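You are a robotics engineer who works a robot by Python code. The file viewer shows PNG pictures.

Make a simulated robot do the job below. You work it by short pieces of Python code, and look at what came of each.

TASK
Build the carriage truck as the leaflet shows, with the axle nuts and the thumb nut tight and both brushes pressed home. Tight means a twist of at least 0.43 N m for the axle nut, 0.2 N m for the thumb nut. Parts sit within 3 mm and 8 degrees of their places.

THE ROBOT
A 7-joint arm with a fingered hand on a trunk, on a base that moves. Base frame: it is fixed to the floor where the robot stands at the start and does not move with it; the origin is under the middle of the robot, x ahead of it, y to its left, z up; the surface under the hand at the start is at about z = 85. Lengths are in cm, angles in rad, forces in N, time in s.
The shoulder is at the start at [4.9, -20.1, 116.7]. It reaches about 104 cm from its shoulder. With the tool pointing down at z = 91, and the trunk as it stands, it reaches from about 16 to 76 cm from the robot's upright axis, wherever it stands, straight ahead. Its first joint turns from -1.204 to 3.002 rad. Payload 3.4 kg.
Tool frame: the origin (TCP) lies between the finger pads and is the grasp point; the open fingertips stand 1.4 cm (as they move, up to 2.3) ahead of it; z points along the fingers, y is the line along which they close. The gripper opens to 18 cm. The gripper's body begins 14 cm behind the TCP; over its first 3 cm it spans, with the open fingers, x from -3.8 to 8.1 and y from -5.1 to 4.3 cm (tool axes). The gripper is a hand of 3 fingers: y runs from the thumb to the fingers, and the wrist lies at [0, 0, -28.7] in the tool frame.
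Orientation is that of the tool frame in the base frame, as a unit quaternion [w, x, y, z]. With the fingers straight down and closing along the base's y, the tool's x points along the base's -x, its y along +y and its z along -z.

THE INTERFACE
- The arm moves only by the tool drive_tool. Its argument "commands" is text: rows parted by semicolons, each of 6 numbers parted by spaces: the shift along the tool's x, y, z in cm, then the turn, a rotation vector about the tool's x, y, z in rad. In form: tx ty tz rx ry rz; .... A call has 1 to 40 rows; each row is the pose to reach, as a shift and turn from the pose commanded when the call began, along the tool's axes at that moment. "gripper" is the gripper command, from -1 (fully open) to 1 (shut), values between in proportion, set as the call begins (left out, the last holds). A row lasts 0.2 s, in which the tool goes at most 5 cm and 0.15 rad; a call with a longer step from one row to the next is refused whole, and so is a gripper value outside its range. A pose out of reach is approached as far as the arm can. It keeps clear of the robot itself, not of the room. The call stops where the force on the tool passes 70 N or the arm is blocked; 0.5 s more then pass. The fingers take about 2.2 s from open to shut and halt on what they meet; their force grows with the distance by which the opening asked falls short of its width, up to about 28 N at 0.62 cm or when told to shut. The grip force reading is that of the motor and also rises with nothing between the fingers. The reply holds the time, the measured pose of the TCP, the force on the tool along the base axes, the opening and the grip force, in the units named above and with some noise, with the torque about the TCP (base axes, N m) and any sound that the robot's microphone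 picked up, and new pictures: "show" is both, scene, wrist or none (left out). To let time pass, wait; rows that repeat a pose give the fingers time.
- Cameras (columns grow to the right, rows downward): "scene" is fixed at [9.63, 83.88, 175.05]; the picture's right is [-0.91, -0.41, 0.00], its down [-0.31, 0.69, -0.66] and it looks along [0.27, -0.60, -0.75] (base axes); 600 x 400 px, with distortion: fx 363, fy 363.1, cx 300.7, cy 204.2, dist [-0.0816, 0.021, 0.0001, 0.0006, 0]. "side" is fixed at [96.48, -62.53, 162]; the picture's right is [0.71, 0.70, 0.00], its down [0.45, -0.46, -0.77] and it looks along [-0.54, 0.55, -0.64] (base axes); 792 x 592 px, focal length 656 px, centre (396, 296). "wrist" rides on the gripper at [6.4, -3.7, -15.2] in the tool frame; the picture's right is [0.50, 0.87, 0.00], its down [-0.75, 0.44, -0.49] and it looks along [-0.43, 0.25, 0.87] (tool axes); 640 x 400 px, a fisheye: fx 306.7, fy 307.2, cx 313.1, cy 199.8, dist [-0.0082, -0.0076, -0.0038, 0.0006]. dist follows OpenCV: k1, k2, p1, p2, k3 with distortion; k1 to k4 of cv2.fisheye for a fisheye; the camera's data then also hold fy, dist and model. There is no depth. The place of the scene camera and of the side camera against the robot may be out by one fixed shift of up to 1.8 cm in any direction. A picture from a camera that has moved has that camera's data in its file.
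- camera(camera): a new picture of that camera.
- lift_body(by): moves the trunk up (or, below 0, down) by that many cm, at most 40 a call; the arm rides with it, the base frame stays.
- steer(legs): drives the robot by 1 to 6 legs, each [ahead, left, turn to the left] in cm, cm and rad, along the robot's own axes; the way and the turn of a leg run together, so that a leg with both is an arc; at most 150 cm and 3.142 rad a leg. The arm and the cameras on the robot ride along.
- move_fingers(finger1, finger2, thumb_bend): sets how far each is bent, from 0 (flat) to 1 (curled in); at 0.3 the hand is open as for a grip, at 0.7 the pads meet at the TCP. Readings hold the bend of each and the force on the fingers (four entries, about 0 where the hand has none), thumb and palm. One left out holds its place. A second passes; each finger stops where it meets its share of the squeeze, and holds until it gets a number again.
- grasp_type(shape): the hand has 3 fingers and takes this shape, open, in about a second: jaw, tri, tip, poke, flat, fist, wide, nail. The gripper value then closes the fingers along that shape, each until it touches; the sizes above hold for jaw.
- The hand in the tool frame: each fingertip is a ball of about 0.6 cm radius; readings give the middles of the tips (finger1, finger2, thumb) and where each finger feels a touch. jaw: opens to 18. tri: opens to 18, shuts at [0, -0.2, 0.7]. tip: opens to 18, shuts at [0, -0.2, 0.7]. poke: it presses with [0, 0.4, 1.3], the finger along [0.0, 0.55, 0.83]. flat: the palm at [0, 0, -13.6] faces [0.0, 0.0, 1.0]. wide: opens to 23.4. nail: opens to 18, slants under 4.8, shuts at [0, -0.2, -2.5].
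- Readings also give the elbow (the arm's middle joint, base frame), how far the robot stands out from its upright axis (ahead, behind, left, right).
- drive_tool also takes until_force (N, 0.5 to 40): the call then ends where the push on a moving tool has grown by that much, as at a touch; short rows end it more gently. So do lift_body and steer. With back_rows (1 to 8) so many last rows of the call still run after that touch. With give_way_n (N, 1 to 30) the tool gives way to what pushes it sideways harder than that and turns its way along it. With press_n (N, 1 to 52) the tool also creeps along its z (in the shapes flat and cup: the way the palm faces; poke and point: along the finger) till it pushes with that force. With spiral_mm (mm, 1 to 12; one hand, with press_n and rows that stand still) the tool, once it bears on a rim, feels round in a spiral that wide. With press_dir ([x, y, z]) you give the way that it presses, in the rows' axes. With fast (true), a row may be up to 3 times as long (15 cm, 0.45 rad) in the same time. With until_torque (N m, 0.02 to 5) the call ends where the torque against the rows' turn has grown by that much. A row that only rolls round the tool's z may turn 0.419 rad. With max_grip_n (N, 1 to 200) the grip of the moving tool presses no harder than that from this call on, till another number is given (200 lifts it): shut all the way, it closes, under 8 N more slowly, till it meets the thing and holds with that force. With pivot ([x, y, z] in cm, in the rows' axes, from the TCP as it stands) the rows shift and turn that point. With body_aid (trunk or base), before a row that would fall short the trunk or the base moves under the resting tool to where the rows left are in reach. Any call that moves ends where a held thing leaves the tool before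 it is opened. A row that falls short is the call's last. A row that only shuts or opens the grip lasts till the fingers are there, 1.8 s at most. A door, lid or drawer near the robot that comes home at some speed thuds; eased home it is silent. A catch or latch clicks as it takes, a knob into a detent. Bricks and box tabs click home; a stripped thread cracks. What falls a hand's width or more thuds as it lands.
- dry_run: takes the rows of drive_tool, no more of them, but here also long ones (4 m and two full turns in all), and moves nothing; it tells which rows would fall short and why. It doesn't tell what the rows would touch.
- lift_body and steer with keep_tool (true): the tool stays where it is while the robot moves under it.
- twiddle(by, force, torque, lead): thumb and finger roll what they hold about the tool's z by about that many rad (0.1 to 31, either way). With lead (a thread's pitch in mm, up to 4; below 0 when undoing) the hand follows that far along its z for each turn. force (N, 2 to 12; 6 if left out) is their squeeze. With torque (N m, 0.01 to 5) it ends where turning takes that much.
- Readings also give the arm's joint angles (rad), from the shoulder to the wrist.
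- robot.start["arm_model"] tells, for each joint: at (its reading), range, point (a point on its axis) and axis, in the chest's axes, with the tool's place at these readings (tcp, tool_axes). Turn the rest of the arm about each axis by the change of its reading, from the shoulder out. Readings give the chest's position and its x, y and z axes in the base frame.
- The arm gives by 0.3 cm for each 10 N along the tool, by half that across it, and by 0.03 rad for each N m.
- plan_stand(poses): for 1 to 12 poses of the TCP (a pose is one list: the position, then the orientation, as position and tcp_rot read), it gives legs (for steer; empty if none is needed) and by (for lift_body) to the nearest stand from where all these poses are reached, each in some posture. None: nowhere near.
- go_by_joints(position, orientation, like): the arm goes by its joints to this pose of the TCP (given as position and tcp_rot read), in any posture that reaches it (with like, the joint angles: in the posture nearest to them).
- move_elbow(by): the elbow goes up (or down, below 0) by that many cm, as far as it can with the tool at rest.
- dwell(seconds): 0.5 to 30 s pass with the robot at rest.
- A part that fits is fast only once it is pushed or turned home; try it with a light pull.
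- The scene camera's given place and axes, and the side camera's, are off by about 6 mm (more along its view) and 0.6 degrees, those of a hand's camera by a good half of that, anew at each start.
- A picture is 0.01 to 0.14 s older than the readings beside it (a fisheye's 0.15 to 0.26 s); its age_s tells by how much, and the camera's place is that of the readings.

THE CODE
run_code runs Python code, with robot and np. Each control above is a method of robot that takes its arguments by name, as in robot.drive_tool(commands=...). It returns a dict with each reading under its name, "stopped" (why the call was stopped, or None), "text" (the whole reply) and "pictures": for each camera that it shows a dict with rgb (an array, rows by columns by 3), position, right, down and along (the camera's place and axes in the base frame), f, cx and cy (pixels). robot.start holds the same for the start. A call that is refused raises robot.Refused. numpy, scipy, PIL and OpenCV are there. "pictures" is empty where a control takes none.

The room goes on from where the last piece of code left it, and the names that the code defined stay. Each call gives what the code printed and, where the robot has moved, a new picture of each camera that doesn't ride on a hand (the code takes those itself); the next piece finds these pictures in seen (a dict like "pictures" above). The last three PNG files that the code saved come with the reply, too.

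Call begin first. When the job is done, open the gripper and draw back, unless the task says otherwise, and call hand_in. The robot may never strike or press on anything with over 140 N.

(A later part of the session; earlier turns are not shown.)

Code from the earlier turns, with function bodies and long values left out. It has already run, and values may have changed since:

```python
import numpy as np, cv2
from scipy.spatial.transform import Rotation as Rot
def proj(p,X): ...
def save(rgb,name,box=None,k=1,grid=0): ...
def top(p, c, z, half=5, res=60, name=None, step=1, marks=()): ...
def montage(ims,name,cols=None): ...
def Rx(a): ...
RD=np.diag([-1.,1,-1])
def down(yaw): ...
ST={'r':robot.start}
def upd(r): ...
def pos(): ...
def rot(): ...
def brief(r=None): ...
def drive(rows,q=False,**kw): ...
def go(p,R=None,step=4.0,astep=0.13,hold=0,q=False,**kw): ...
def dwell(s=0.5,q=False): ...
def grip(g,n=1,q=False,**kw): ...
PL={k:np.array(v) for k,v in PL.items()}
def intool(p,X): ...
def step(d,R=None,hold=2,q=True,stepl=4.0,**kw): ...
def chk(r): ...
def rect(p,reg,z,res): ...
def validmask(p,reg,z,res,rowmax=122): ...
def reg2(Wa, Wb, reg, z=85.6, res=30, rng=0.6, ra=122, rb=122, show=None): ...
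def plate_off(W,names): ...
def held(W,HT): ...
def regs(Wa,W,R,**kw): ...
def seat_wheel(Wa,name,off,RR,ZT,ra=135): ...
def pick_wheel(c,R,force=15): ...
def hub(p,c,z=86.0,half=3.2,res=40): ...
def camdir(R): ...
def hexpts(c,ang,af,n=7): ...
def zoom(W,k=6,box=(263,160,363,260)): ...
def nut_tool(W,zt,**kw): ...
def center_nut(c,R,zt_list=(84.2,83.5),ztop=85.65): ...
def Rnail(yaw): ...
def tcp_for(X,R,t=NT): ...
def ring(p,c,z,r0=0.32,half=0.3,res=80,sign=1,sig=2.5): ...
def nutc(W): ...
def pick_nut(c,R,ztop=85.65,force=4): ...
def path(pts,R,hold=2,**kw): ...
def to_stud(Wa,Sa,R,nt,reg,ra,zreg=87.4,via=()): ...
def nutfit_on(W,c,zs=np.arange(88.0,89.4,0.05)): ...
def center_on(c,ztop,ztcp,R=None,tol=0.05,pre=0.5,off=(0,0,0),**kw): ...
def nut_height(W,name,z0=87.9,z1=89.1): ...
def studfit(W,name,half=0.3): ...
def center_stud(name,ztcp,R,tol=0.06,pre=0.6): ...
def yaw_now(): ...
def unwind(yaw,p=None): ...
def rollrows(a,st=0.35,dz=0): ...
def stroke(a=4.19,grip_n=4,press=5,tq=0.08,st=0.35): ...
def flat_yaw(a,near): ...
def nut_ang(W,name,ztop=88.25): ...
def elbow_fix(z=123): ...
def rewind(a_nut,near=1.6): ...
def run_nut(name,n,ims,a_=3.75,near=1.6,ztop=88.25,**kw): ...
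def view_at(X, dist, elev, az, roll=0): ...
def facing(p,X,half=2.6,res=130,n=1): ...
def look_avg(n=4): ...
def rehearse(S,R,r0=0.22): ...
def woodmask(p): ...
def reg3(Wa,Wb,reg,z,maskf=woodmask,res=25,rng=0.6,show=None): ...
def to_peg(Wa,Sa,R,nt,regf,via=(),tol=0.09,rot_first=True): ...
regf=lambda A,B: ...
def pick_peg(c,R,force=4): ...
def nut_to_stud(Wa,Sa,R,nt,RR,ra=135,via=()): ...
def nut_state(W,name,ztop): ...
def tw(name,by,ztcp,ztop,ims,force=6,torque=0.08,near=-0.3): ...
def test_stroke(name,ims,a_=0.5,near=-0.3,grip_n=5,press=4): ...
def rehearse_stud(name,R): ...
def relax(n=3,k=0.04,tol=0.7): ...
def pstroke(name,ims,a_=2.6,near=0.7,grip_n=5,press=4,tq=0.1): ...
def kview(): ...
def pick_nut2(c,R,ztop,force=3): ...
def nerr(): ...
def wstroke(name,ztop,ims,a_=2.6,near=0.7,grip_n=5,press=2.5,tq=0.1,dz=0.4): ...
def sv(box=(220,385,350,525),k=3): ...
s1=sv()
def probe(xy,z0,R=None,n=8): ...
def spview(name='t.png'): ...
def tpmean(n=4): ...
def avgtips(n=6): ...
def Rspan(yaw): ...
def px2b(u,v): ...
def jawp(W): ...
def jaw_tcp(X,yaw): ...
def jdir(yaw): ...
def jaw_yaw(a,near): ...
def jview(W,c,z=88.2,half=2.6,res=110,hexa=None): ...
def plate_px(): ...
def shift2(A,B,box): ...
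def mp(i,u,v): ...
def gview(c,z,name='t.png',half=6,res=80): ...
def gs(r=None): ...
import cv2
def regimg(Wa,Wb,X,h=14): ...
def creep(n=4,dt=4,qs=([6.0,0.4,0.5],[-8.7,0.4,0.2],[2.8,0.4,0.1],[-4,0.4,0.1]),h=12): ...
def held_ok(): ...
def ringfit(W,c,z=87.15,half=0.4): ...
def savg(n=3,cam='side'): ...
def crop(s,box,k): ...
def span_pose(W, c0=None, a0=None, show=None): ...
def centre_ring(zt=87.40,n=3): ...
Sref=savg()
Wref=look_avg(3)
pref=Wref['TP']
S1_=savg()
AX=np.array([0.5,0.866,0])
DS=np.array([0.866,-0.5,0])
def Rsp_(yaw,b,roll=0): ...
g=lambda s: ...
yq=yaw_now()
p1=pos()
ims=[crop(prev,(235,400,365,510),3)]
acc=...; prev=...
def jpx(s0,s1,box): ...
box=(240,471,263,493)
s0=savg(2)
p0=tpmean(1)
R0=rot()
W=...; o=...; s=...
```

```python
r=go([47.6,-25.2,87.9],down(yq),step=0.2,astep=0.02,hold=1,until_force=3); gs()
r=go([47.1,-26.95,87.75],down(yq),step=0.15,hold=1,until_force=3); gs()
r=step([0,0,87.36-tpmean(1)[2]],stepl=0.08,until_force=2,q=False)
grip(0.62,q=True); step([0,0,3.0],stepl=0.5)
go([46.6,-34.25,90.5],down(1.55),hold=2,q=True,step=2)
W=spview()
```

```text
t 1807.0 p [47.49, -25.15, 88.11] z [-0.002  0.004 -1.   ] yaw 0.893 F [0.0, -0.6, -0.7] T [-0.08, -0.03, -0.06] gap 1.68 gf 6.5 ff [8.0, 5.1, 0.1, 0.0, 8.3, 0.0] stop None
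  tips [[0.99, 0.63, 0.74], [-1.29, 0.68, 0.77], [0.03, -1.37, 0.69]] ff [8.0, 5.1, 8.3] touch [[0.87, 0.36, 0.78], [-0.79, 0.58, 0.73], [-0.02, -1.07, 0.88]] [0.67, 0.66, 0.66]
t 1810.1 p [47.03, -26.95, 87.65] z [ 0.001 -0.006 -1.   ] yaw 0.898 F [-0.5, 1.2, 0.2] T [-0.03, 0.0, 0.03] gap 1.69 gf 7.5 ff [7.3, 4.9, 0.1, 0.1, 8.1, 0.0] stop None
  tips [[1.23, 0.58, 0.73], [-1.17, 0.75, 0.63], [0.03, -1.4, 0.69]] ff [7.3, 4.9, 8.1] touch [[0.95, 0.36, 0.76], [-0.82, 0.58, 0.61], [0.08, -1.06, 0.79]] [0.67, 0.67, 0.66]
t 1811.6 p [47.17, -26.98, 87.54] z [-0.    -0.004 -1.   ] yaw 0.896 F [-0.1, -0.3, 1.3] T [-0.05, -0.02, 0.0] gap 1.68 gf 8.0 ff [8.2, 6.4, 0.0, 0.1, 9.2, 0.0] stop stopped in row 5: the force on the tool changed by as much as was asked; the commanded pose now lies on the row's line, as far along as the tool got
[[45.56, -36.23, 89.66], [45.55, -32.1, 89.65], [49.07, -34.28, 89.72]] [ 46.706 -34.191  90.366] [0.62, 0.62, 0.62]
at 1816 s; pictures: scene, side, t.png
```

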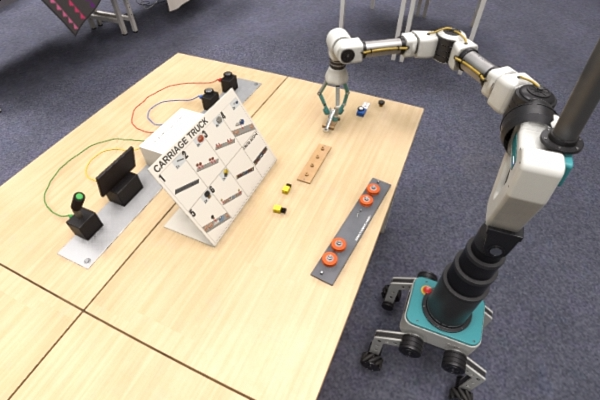

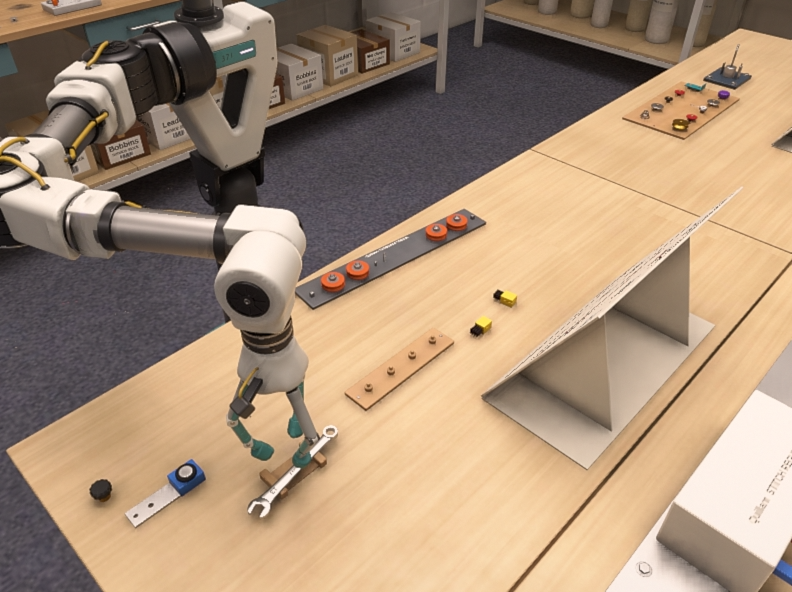

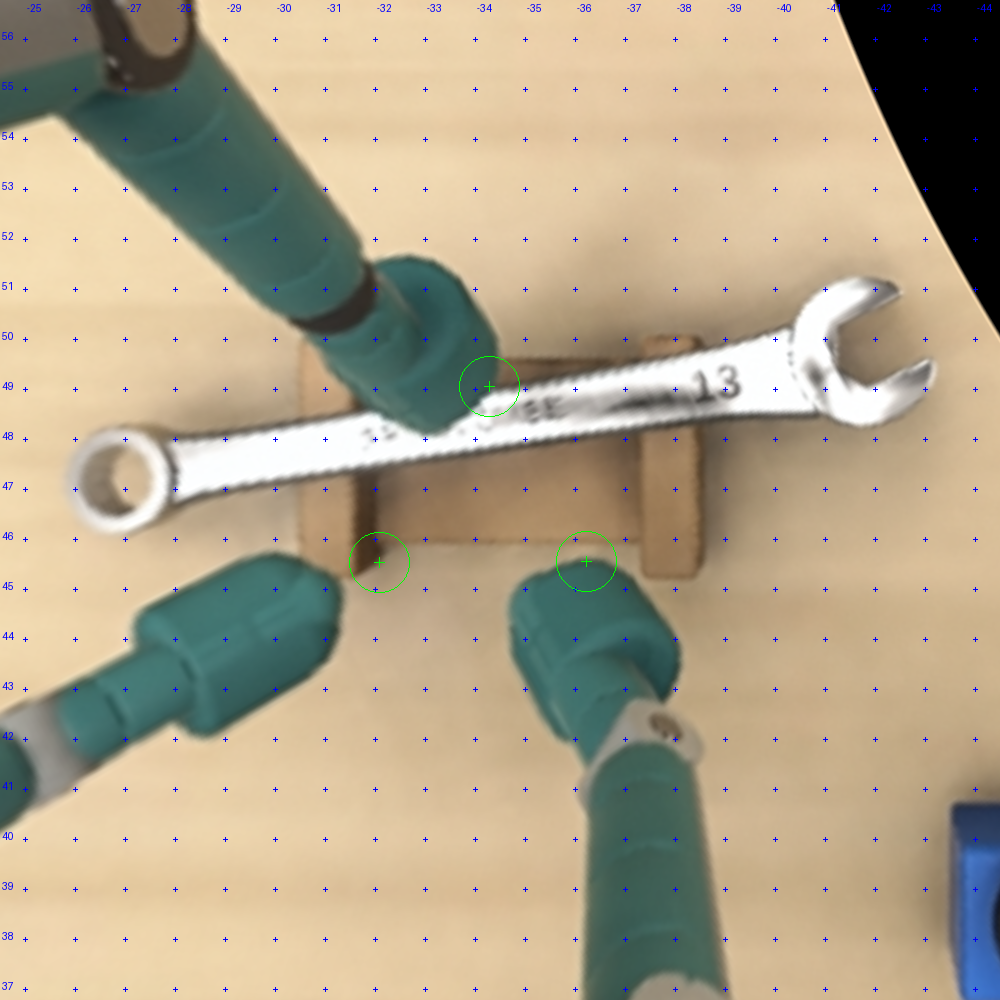

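```python
drive([np.zeros(6)],max_grip_n=6,q=True)
r=upd(robot.move_fingers(finger1=0.638,finger2=0.638,thumb_bend=0.575)); gs()
Rsp=down(1.54)
p=tpmean(1); step([46.65-p[0],-34.27-p[1],88.0-p[2]],Rsp,stepl=0.5,until_force=2)
for it in range(3):
    p=tpmean(1); e=np.array([46.65,-34.27,87.39])-p; print(p)
    if abs(e[2])<0.04 and np.hypot(*e[:2])<0.15: break
    step(e*[0.7,0.7,1],stepl=0.1,until_force=2)
for b in (0.59,0.605,0.62,0.635,0.65):
    r=upd(robot.move_fingers(thumb_bend=b)); gs()
W=spview()
```

```text
tips [[2.01, 1.14, 0.67], [-1.91, 1.12, 0.68], [-0.05, -3.47, 0.7]] ff [0.0, 0.1, 0.1] touch None [0.63, 0.63, 0.57]
[ 46.604 -34.127  88.084]
[ 46.618 -34.167  87.405]
  tips [[2.01, 1.14, 0.67], [-1.91, 1.12, 0.68], [0.04, -3.22, 0.73]] ff [0.0, 0.1, 0.0] touch None [0.63, 0.63, 0.58]
  tips [[2.01, 1.14, 0.67], [-1.91, 1.12, 0.68], [-0.02, -2.93, 0.65]] ff [0.0, 0.1, 0.2] touch None [0.63, 0.63, 0.6]
  tips [[2.01, 1.14, 0.67], [-1.91, 1.12, 0.68], [0.05, -2.45, 0.72]] ff [0.1, 0.0, 0.2] touch None [0.63, 0.63, 0.61]
  tips [[2.01, 1.14, 0.67], [-1.91, 1.12, 0.68], [0.0, -2.37, 0.72]] ff [0.1, 0.1, 0.2] touch None [0.63, 0.63, 0.62]
  tips [[2.01, 1.14, 0.67], [-1.85, 0.93, 0.69], [-0.07, -1.72, 0.57]] ff [0.1, 0.1, 0.0] touch None [0.63, 0.63, 0.64]
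[[45.4, -36.14, 86.73], [45.73, -32.29, 86.71], [48.32, -34.15, 86.83]] [ 46.6   -34.168  87.399] [0.63, 0.63, 0.64]
at 1826 s; pictures: scene, side, t.png
```

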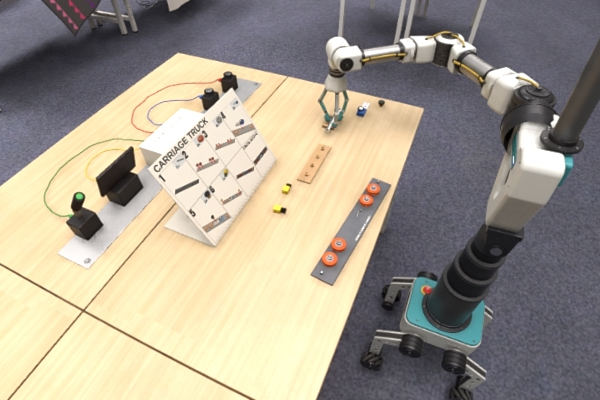

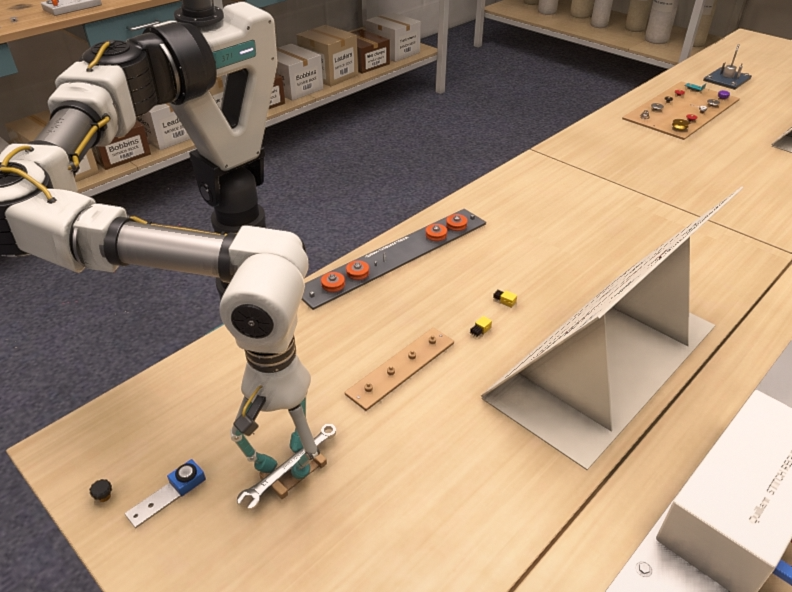

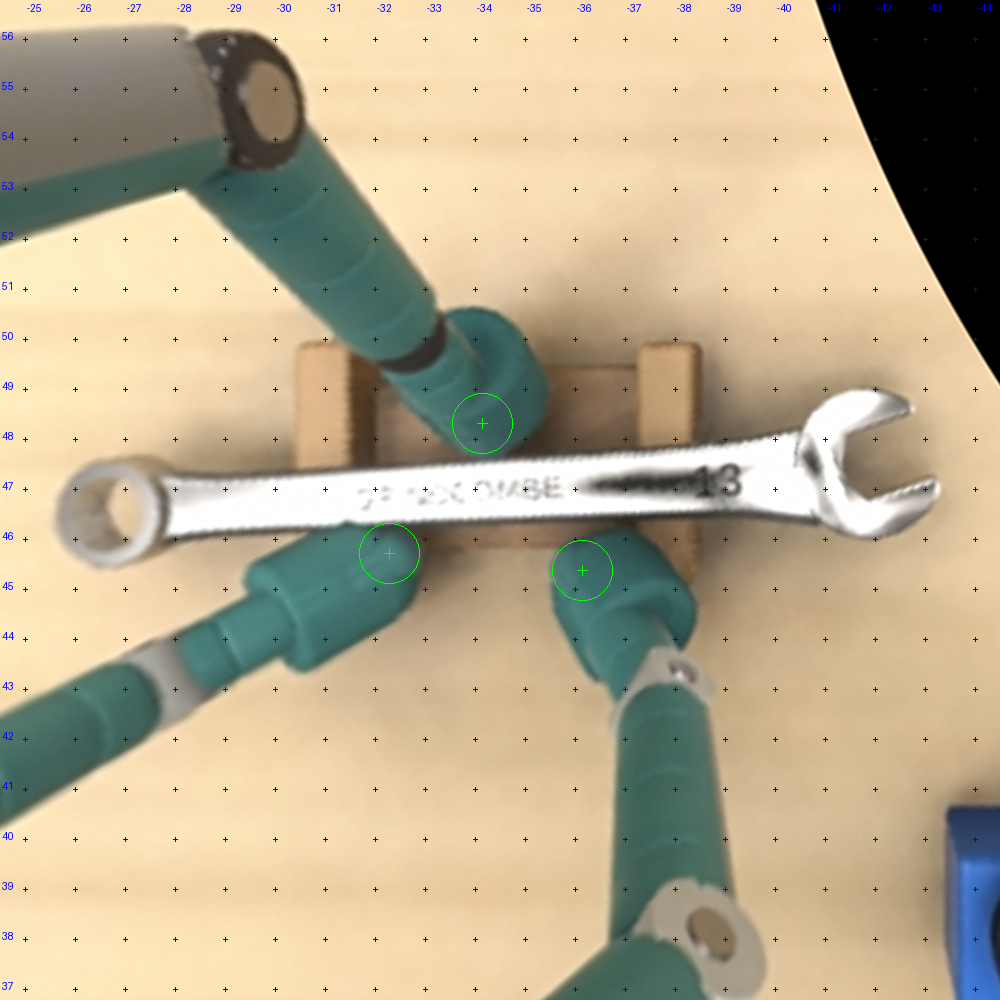

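```python
for b in np.arange(0.658,0.70,0.005):
    r=upd(robot.move_fingers(thumb_bend=float(round(b,3)))); print(round(b,3),end=''); gs()
    if r['finger forces'][4]>2.6: break
bth=b
ims=[s1,sv()]; montage(ims,'m.png')
W=spview()
```

```text
0.658  tips [[2.01, 1.14, 0.67], [-1.95, 1.14, 0.67], [-0.08, -1.82, 0.67]] ff [0.1, 0.1, 0.0] touch None [0.63, 0.63, 0.65]
0.663  tips [[2.01, 1.14, 0.67], [-1.95, 1.14, 0.67], [0.03, -1.65, 0.81]] ff [0.0, 0.0, 0.2] touch None [0.63, 0.63, 0.66]
0.668  tips [[2.01, 1.14, 0.67], [-1.95, 1.14, 0.67], [0.03, -1.65, 0.81]] ff [0.1, 0.0, 0.1] touch None [0.63, 0.63, 0.66]
0.673  tips [[1.92, 0.96, 0.72], [-1.94, 1.03, 0.68], [-0.07, -1.57, 0.86]] ff [0.6, 0.0, 0.3] touch [[1.93, 0.39, 0.79], None, [-0.06, -0.94, 0.8]] [0.63, 0.63, 0.67]
0.678  tips [[1.99, 0.97, 0.78], [-1.86, 0.96, 0.74], [-0.07, -1.57, 0.86]] ff [0.5, 0.7, 1.0] touch [[2.08, 0.34, 0.88], [-1.91, 0.4, 0.66], [0.01, -0.96, 0.78]] [0.63, 0.64, 0.67]
0.683  tips [[2.01, 1.12, 0.76], [-2.02, 1.13, 0.87], [0.08, -1.33, 0.81]] ff [0.9, 0.8, 2.3] touch [[2.02, 0.58, 0.77], [-2.01, 0.58, 0.87], [0.13, -0.82, 0.77]] [0.63, 0.63, 0.68]
0.688  tips [[1.74, 1.1, 0.73], [-1.88, 1.16, 0.74], [-0.04, -1.21, 0.72]] ff [1.7, 1.7, 3.4] touch [[1.77, 0.58, 0.68], [-1.85, 0.63, 0.64], [-0.03, -0.8, 0.7]] [0.63, 0.63, 0.67]
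[[45.45, -35.87, 86.64], [45.5, -32.25, 86.63], [47.81, -34.16, 86.65]] [ 46.599 -34.166  87.37 ] [0.63, 0.63, 0.67]
at 1834 s; pictures: scene, side, m.png, t.png
```

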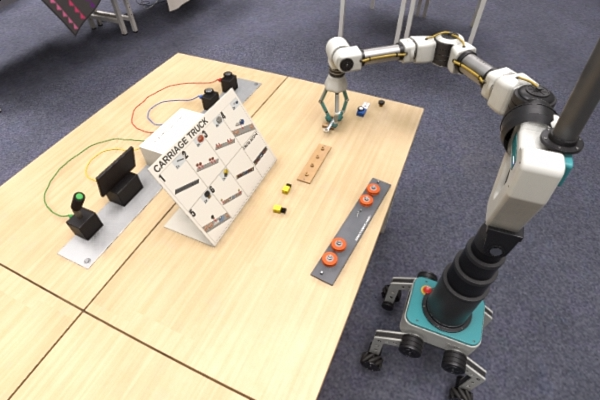

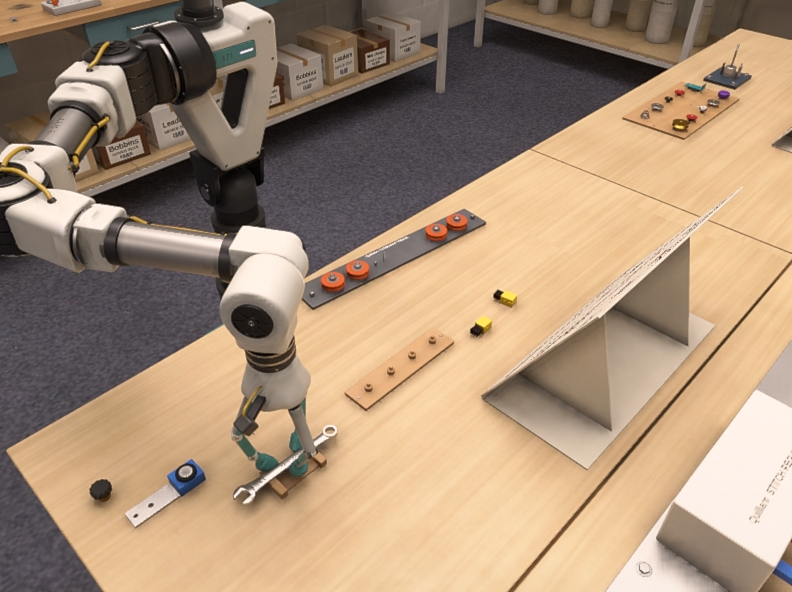

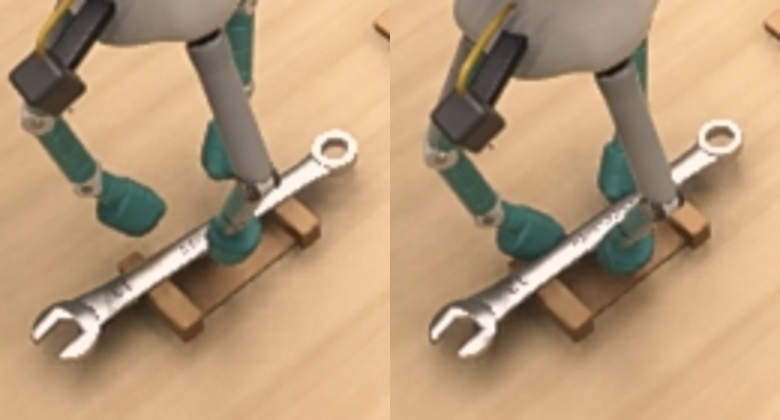

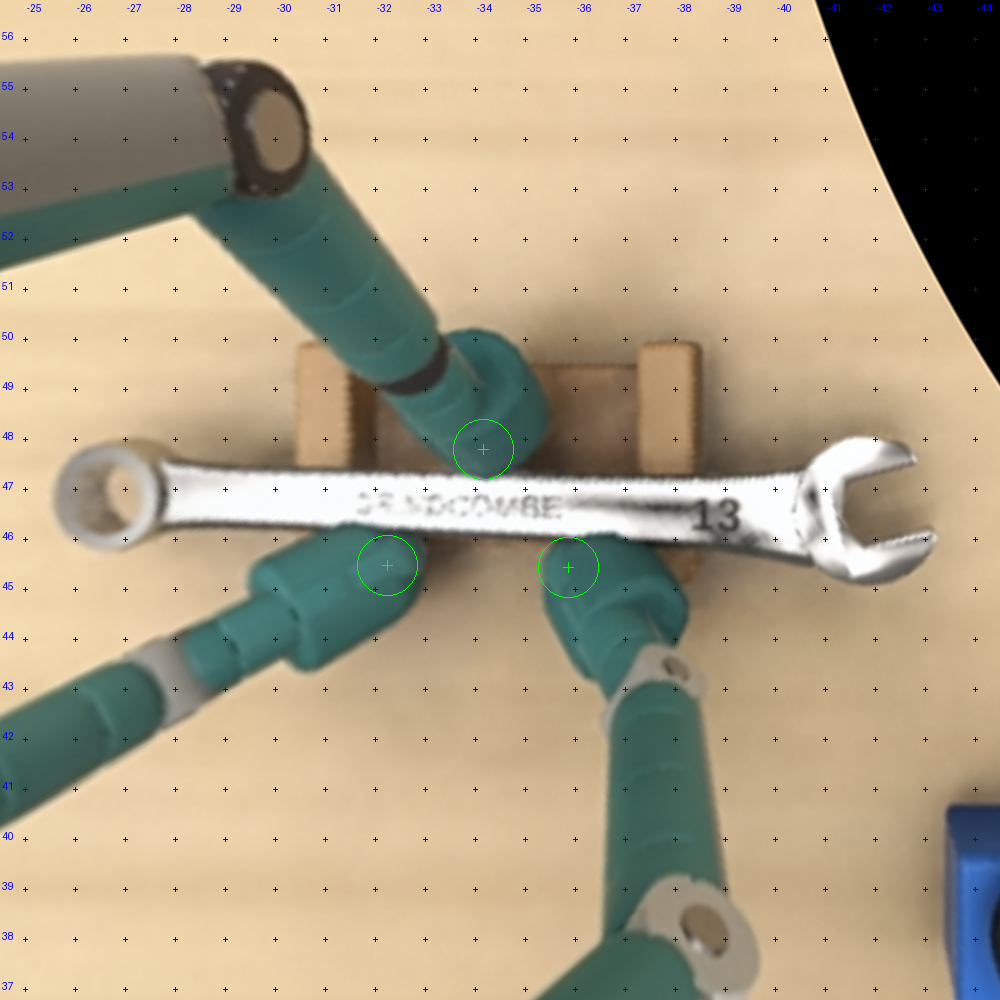

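```python
Wh0=look_avg(3); P_REST=Wh0['TP'].copy(); Y_REST=yaw_now()
def spreg(W0,W1):
    out=[]
    for q,h in (([7.4,-0.2,0.45],10),([4.6,-0.05,0.5],7),([-7.3,-0.05,0.25],10),([-1,-0.05,0.5],7)):
        x=regimg(W0,W1,W0['TP']+W0['TR']@np.array(q),h); out.append(None if x is None else [round(float(v),2) for v in x])
    return out
r=step([0,0,1.3],stepl=0.1,q=False); gs()
Wh1=look_avg(3); print(spreg(Wh0,Wh1)); ims=[sv()]
p0=pos(); R0=rot()
for k,(amp,st) in enumerate(((0.8,0.4),(1.0,1.0),(1.0,2.0))):
    if not held_ok(): break
    r=path([(p0+[amp,0,0.5],st),(p0+[-amp,0,0],st),(p0+[0,amp,0.6],st),(p0+[0,-amp,0],st),(p0,st)],R0,q=True)
    r=drive([np.array([0,0,0,0,0,a]) for a in (0.05,0.1,0.05,0,-0.05,-0.1,-0.05,0,0,0)],q=True); gs()
    W=look_avg(3); print(spreg(Wh1,W)); ims.append(sv())
montage(ims,'m.png',4)
montage([zoom(w,3,(220,40,420,290)) for w in (Wh0,Wh1,W)],'m2.png')
```

```text
t 1837.2 p [46.76, -34.25, 88.67] z [-0.001 -0.001 -1.   ] yaw 1.543 F [0.0, 0.4, -2.0] T [0.0, -0.01, -0.01] gap 1.46 gf 3.7 ff [1.8, 1.6, 0.0, 0.0, 3.4, 0.1] stop None
  tips [[1.74, 1.1, 0.73], [-1.85, 1.06, 0.65], [-0.04, -1.21, 0.72]] ff [1.8, 1.6, 3.4] touch [[1.78, 0.51, 0.69], [-1.95, 0.49, 0.71], [-0.04, -0.87, 0.65]] [0.63, 0.63, 0.67]
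[[1.28, 1.08], [0.17, 0.35], [-1.41, -0.32], None]
  tips [[1.74, 1.1, 0.73], [-1.85, 1.06, 0.65], [-0.04, -1.21, 0.72]] ff [1.7, 1.7, 3.4] touch [[1.83, 0.62, 0.69], [-1.84, 0.46, 0.86], [0.04, -0.77, 0.65]] [0.63, 0.63, 0.67]
[[0.02, -0.06], [-0.02, -0.08], [-0.15, -0.0], None]
  tips [[1.74, 1.1, 0.73], [-1.85, 1.06, 0.65], [-0.04, -1.21, 0.72]] ff [1.7, 1.8, 3.4] touch [[1.76, 0.6, 0.57], [-1.87, 0.47, 0.73], [-0.06, -0.82, 0.8]] [0.63, 0.63, 0.67]
[[0.17, -0.11], [0.09, -0.04], [-0.22, -0.01], None]
  tips [[1.74, 1.1, 0.73], [-1.85, 1.06, 0.65], [-0.04, -1.21, 0.72]] ff [1.6, 1.6, 3.4] touch [[1.73, 0.66, 0.65], [-1.94, 0.51, 0.68], [0.05, -0.76, 0.65]] [0.63, 0.63, 0.67]
[[-0.0, -0.05], [-0.02, -0.14], [-0.41, 0.04], None]
at 1853 s; pictures: scene, side, m.png, m2.png
```

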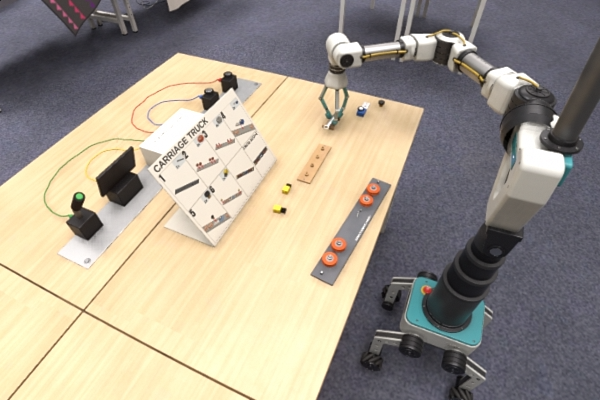

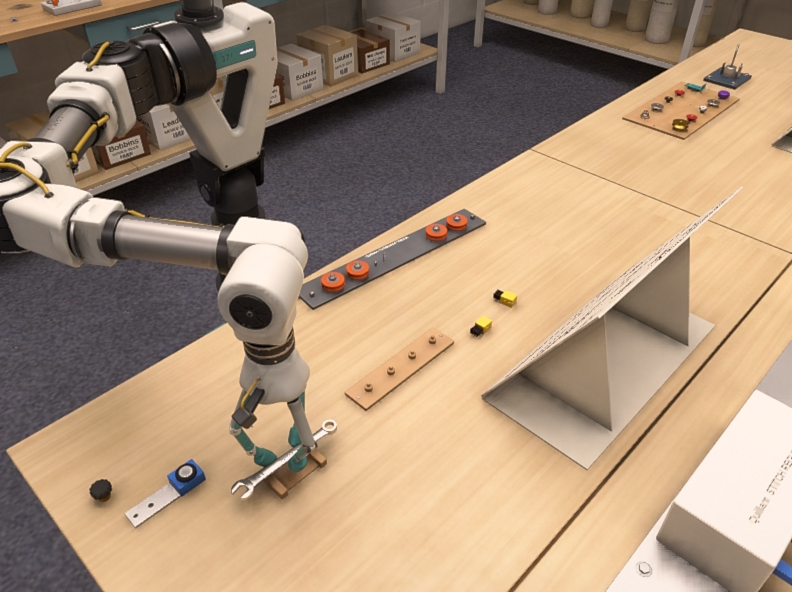

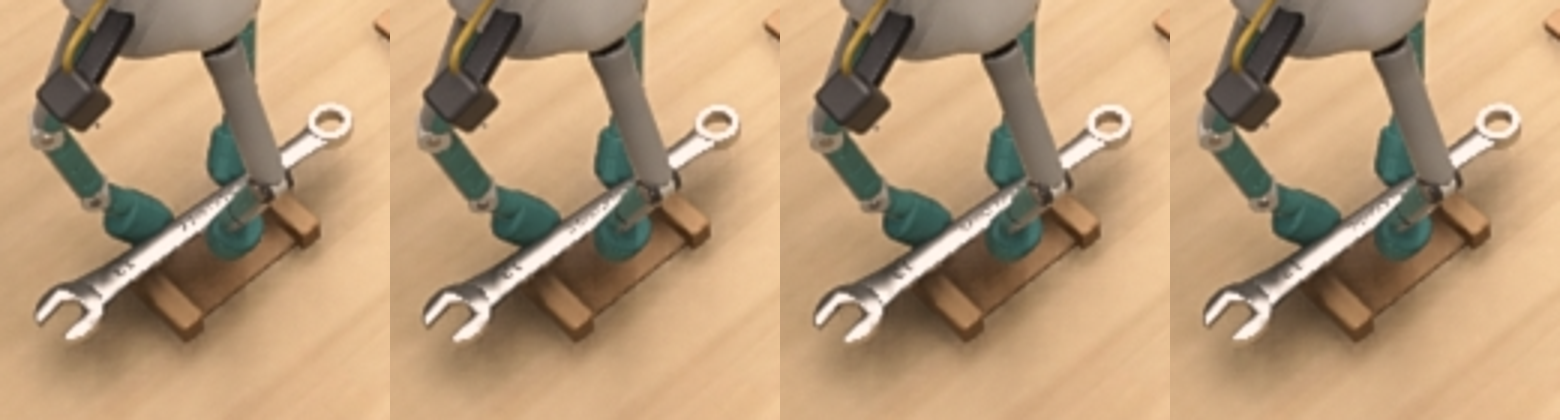

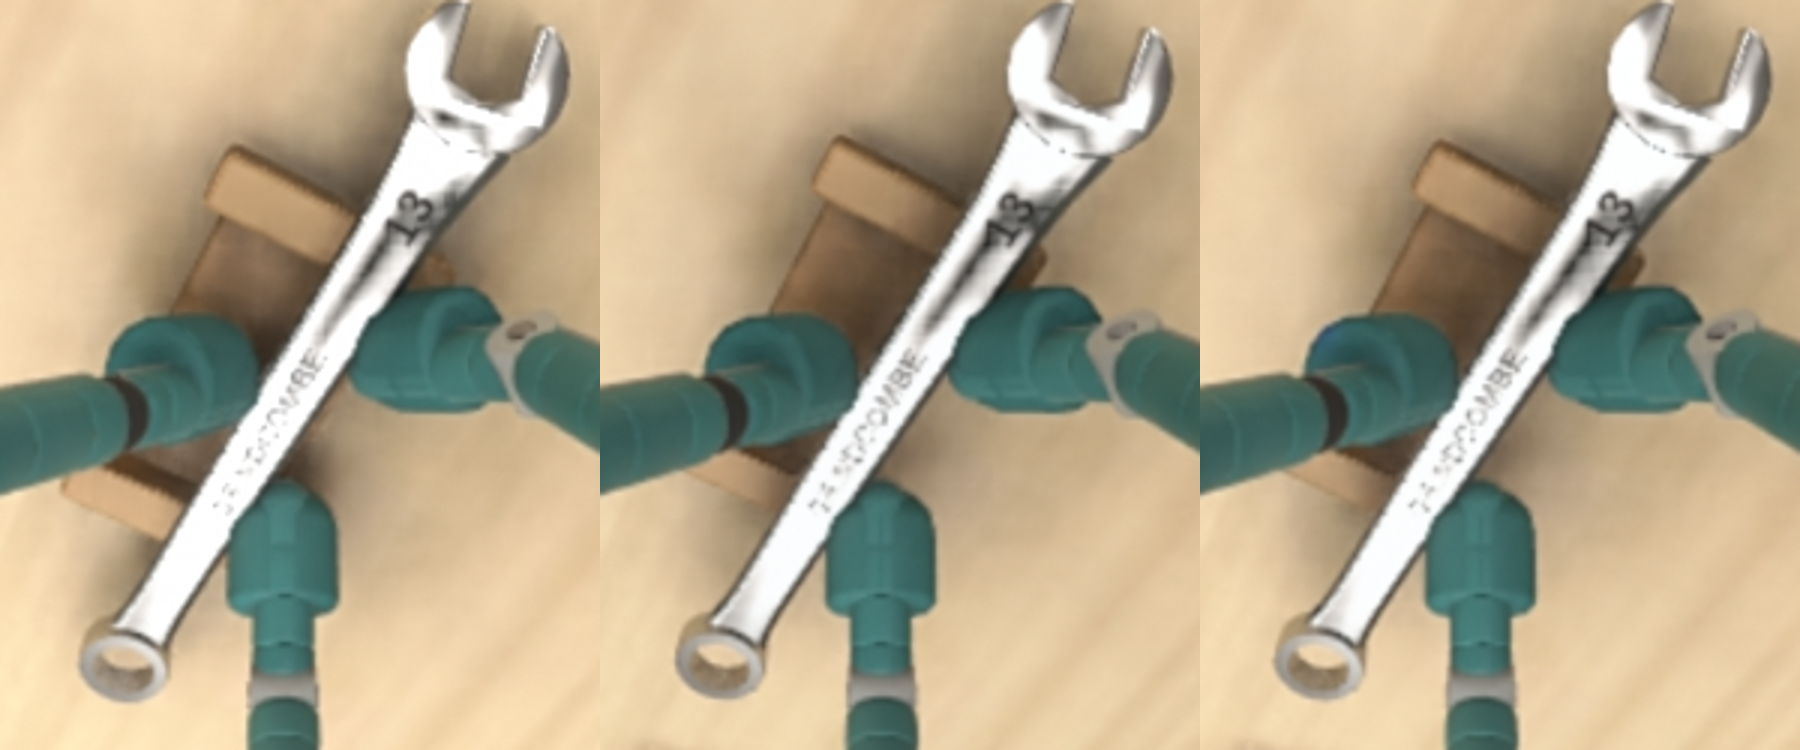

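```python
R0=down(1.49); piv=np.array([0,-0.05,0.7]); X0=pos()+rot()@piv; ims=[s1]
for a in (0,-0.025,-0.05):
    R=R0@Rx(a); go(X0-R@piv,R,hold=1,q=True,astep=0.03); ims.append(sv())
montage(ims,'m.png',4)
ALP=-0.025; R=Rspan(1.49); go(X0-R@piv,R,hold=2,q=True,astep=0.03)
Wj=look_avg(6); Xp=Wj['TP']+Wj['TR']@piv; ztop=Xp[2]+0.25; cj=Xp+Wj['TR']@np.array([7.9,0,0]); print(Xp,cj,Wj['TR'].round(3))
top(Wj,cj,ztop,half=2,res=220,name='t.png',step=0.5)
top(Wj,Xp,ztop,half=10,res=50,name='t3.png')
```

```text
[ 46.723 -34.243  87.881] [ 46.063 -42.115  87.898] [[-0.084 -0.996 -0.031]
 [-0.997  0.084  0.   ]
 [ 0.002  0.031 -1.   ]]
at 1856 s; pictures: scene, side, m.png, t.png, t3.png
```

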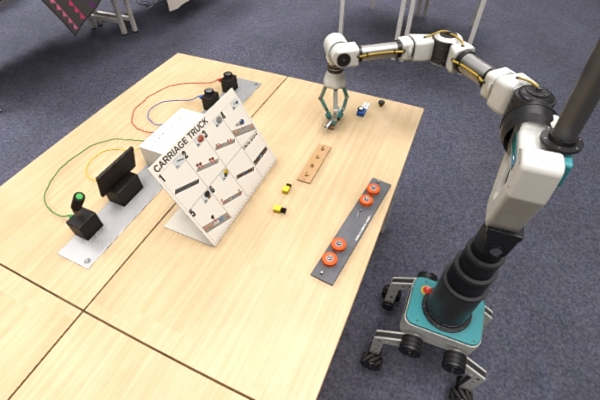

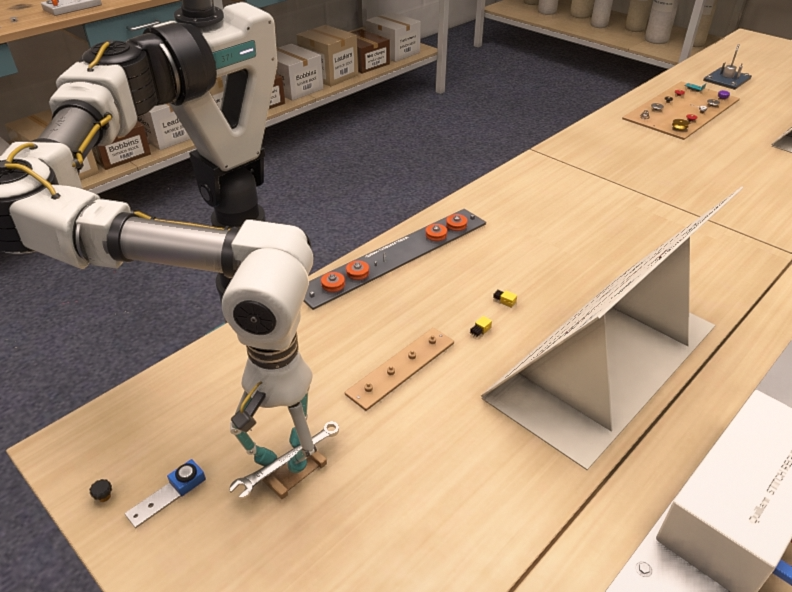

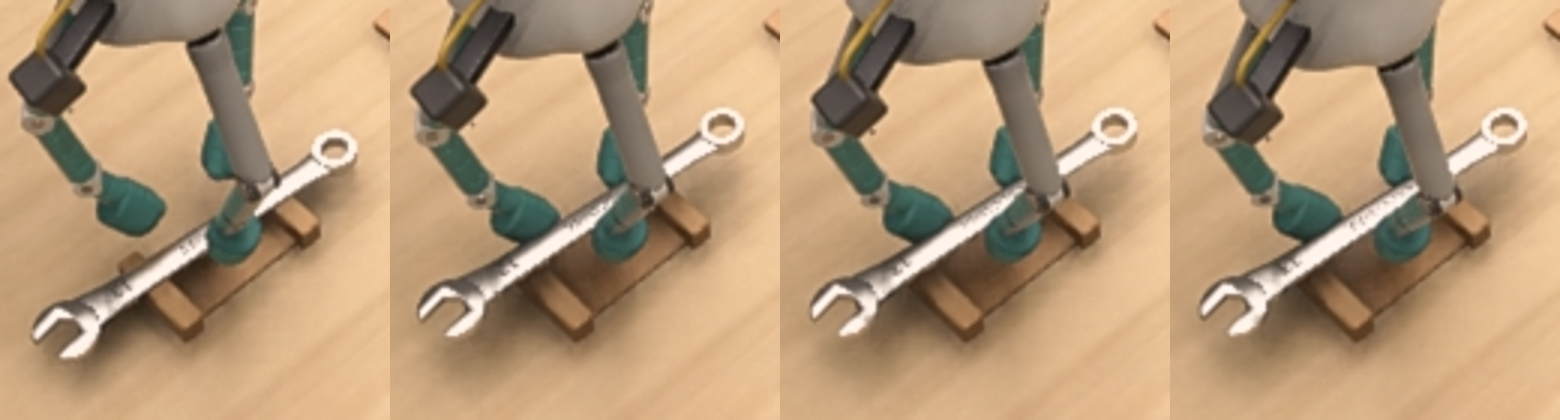

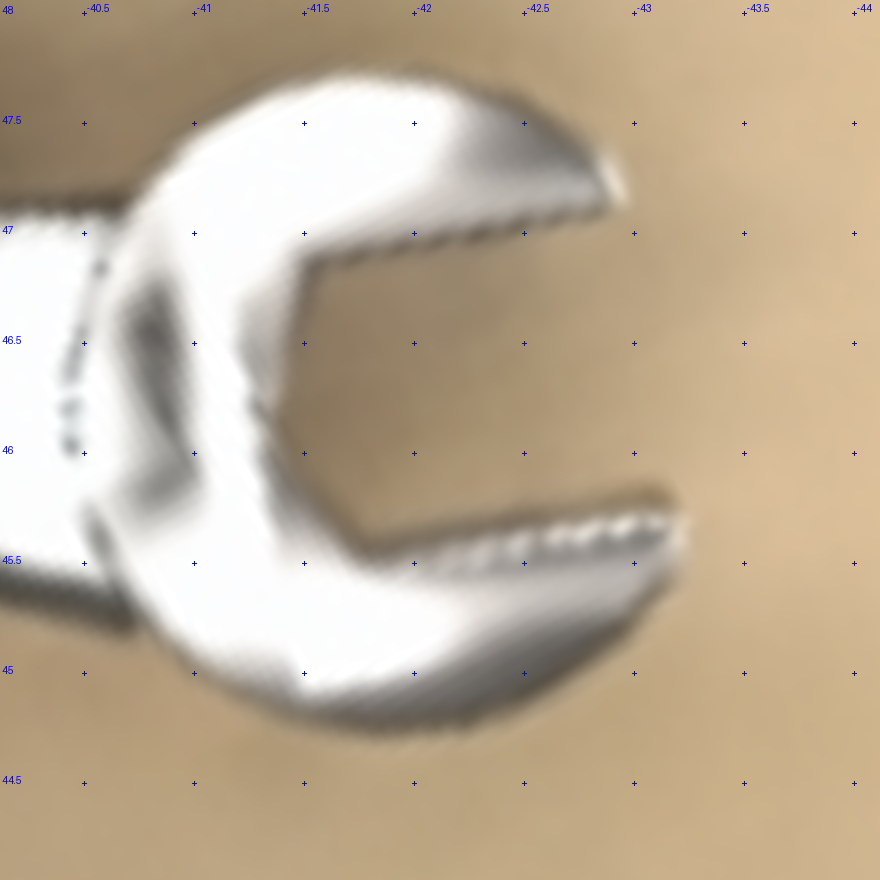

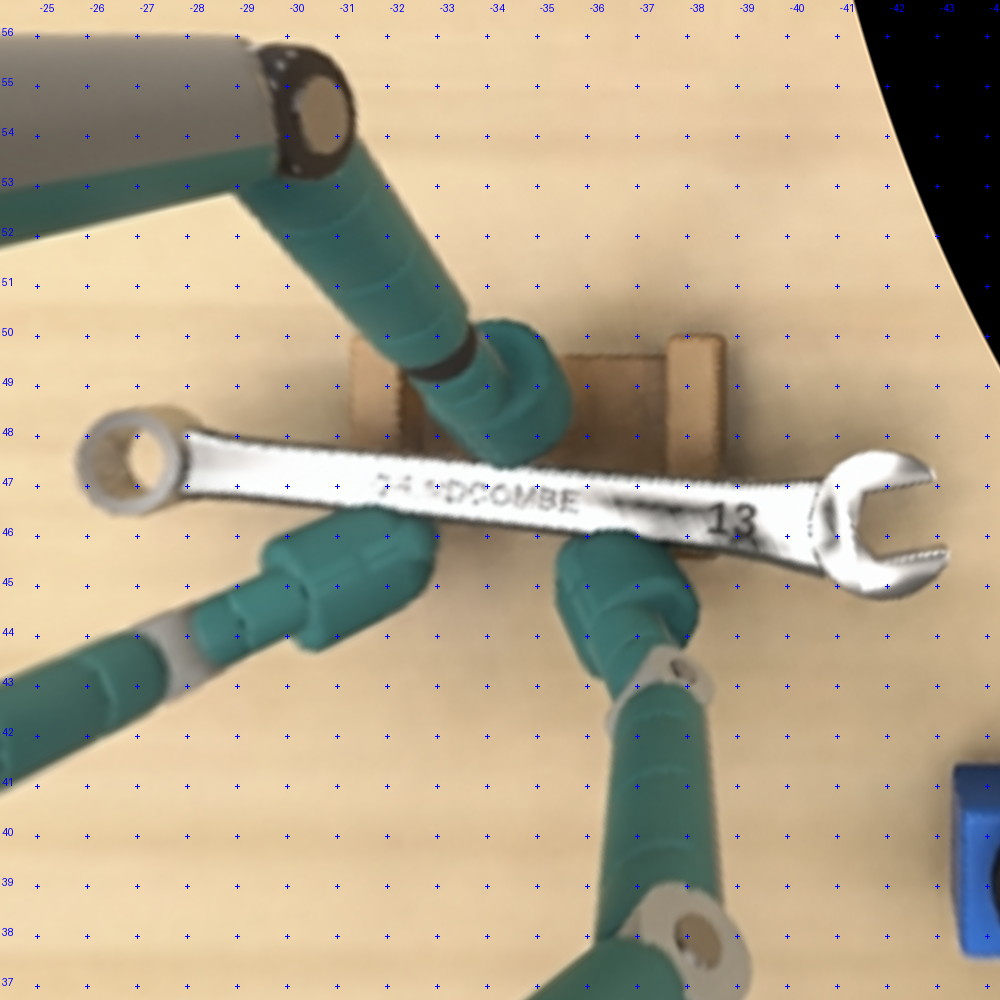

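```python
JT=intool(Wj,px2b(458,399)-[0,0,0.25]); print(JT)
JOUT=np.array([intool(Wj,px2b(*q)) for q in [(615,216),(460,241),(308,266),(280,410),(365,572),(520,545),(675,518),(630,630),(500,715),(370,738),(200,670),(135,630),(135,200),(230,115),(360,73),(510,95)]])
JA=np.radians(14.3); ALP=-0.035
def slow(p,R,st=0.8,ast=0.03):
    p=np.array(p,float)
    while True:
        d=p-pos(); a=Rot.from_matrix(rot().T@R).as_rotvec(); n=max(np.linalg.norm(d)/st,np.linalg.norm(a)/ast)
        if n<=36: r=go(p,R,step=st,astep=ast,hold=2,q=True); break
        f=34/n; r=go(pos()+d*f,rot()@Rot.from_rotvec(a*f).as_matrix(),step=st,astep=ast,hold=0,q=True)
        if not held_ok(): break
    brief(); gs()
    if not held_ok(): raise RuntimeError('hold lost or stopped')
    return r
yw=jaw_yaw(np.radians(15),0.5); print(yw)
slow([46.5,-34.2,89.3],Rspan(1.49),st=0.2)
slow([36,-22,89.3],Rspan(1.2))
X=PL['S2']-3.0*jdir(yw); X[2]=88.6; pt=jaw_tcp(X,yw); print(pt)
slow([pt[0]+2,pt[1]-3,89.3],Rspan(yw))
slow(pt,Rspan(yw),st=0.4); print(ST['r']['joint angles'],ST['r']['elbow'])
W=look_avg(4); save(W['rgb'],'w.png',k=2)
jview(W,PL['S2']-1.2*jdir(yw),half=3.5).save('t.png')
```

```text
[ 7.966 -0.243  0.712]
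0.5358160803622591
t 1857.6 p [46.43, -34.09, 89.2] z [-0.032  0.003 -0.999] yaw 1.487 F [0.7, 0.0, -0.7] T [0.01, 0.03, 0.0] gap 1.46 gf 3.4 ff [1.6, 1.7, 0.0, 0.1, 3.4, 0.1] stop None
  tips [[1.74, 1.1, 0.73], [-1.85, 1.06, 0.65], [-0.04, -1.21, 0.72]] ff [1.6, 1.7, 3.4] touch [[1.8, 0.59, 0.68], [-1.94, 0.47, 0.71], [-0.02, -0.77, 0.68]] [0.63, 0.63, 0.67]
t 1862.2 p [36.07, -22.1, 89.26] z [-0.024  0.01  -1.   ] yaw 1.203 F [-0.5, 0.5, 0.6] T [0.0, 0.01, 0.03] gap 1.46 gf 3.5 ff [1.7, 1.7, 0.1, 0.0, 3.4, 0.1] stop None
  tips [[1.74, 1.1, 0.73], [-1.85, 1.06, 0.65], [-0.04, -1.21, 0.72]] ff [1.7, 1.7, 3.4] touch [[1.81, 0.58, 0.72], [-1.94, 0.51, 0.78], [-0.07, -0.74, 0.75]] [0.63, 0.63, 0.67]
[30.608  8.576 89.32 ]
t 1870.1 p [32.75, 5.65, 89.34] z [-0.019  0.038 -0.999] yaw 0.532 F [0.7, -0.6, -1.4] T [0.02, -0.06, 0.03] gap 1.46 gf 2.8 ff [1.7, 1.6, 0.0, 0.0, 3.3, 0.1] stop None
  tips [[1.74, 1.1, 0.73], [-1.85, 1.06, 0.65], [-0.04, -1.21, 0.72]] ff [1.7, 1.6, 3.3] touch [[1.83, 0.66, 0.73], [-1.9, 0.5, 0.72], [-0.02, -0.78, 0.71]] [0.63, 0.63, 0.67]
t 1872.8 p [30.55, 8.33, 89.31] z [-0.022  0.027 -0.999] yaw 0.532 F [0.7, -0.1, -1.6] T [0.02, 0.01, 0.01] gap 1.46 gf 3.4 ff [1.8, 1.7, 0.0, 0.0, 3.4, 0.0] stop None
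  tips [[1.74, 1.1, 0.73], [-1.85, 1.06, 0.65], [-0.04, -1.21, 0.72]] ff [1.8, 1.7, 3.4] touch [[1.82, 0.58, 0.73], [-1.95, 0.57, 0.71], [0.09, -0.85, 0.65]] [0.63, 0.63, 0.67]
[1.609, 0.363, -1.592, 1.972, 1.555, -1.525, -0.489] [22.75, -28.0, 119.38]
at 1873 s; pictures: scene, side, w.png, t.png
```

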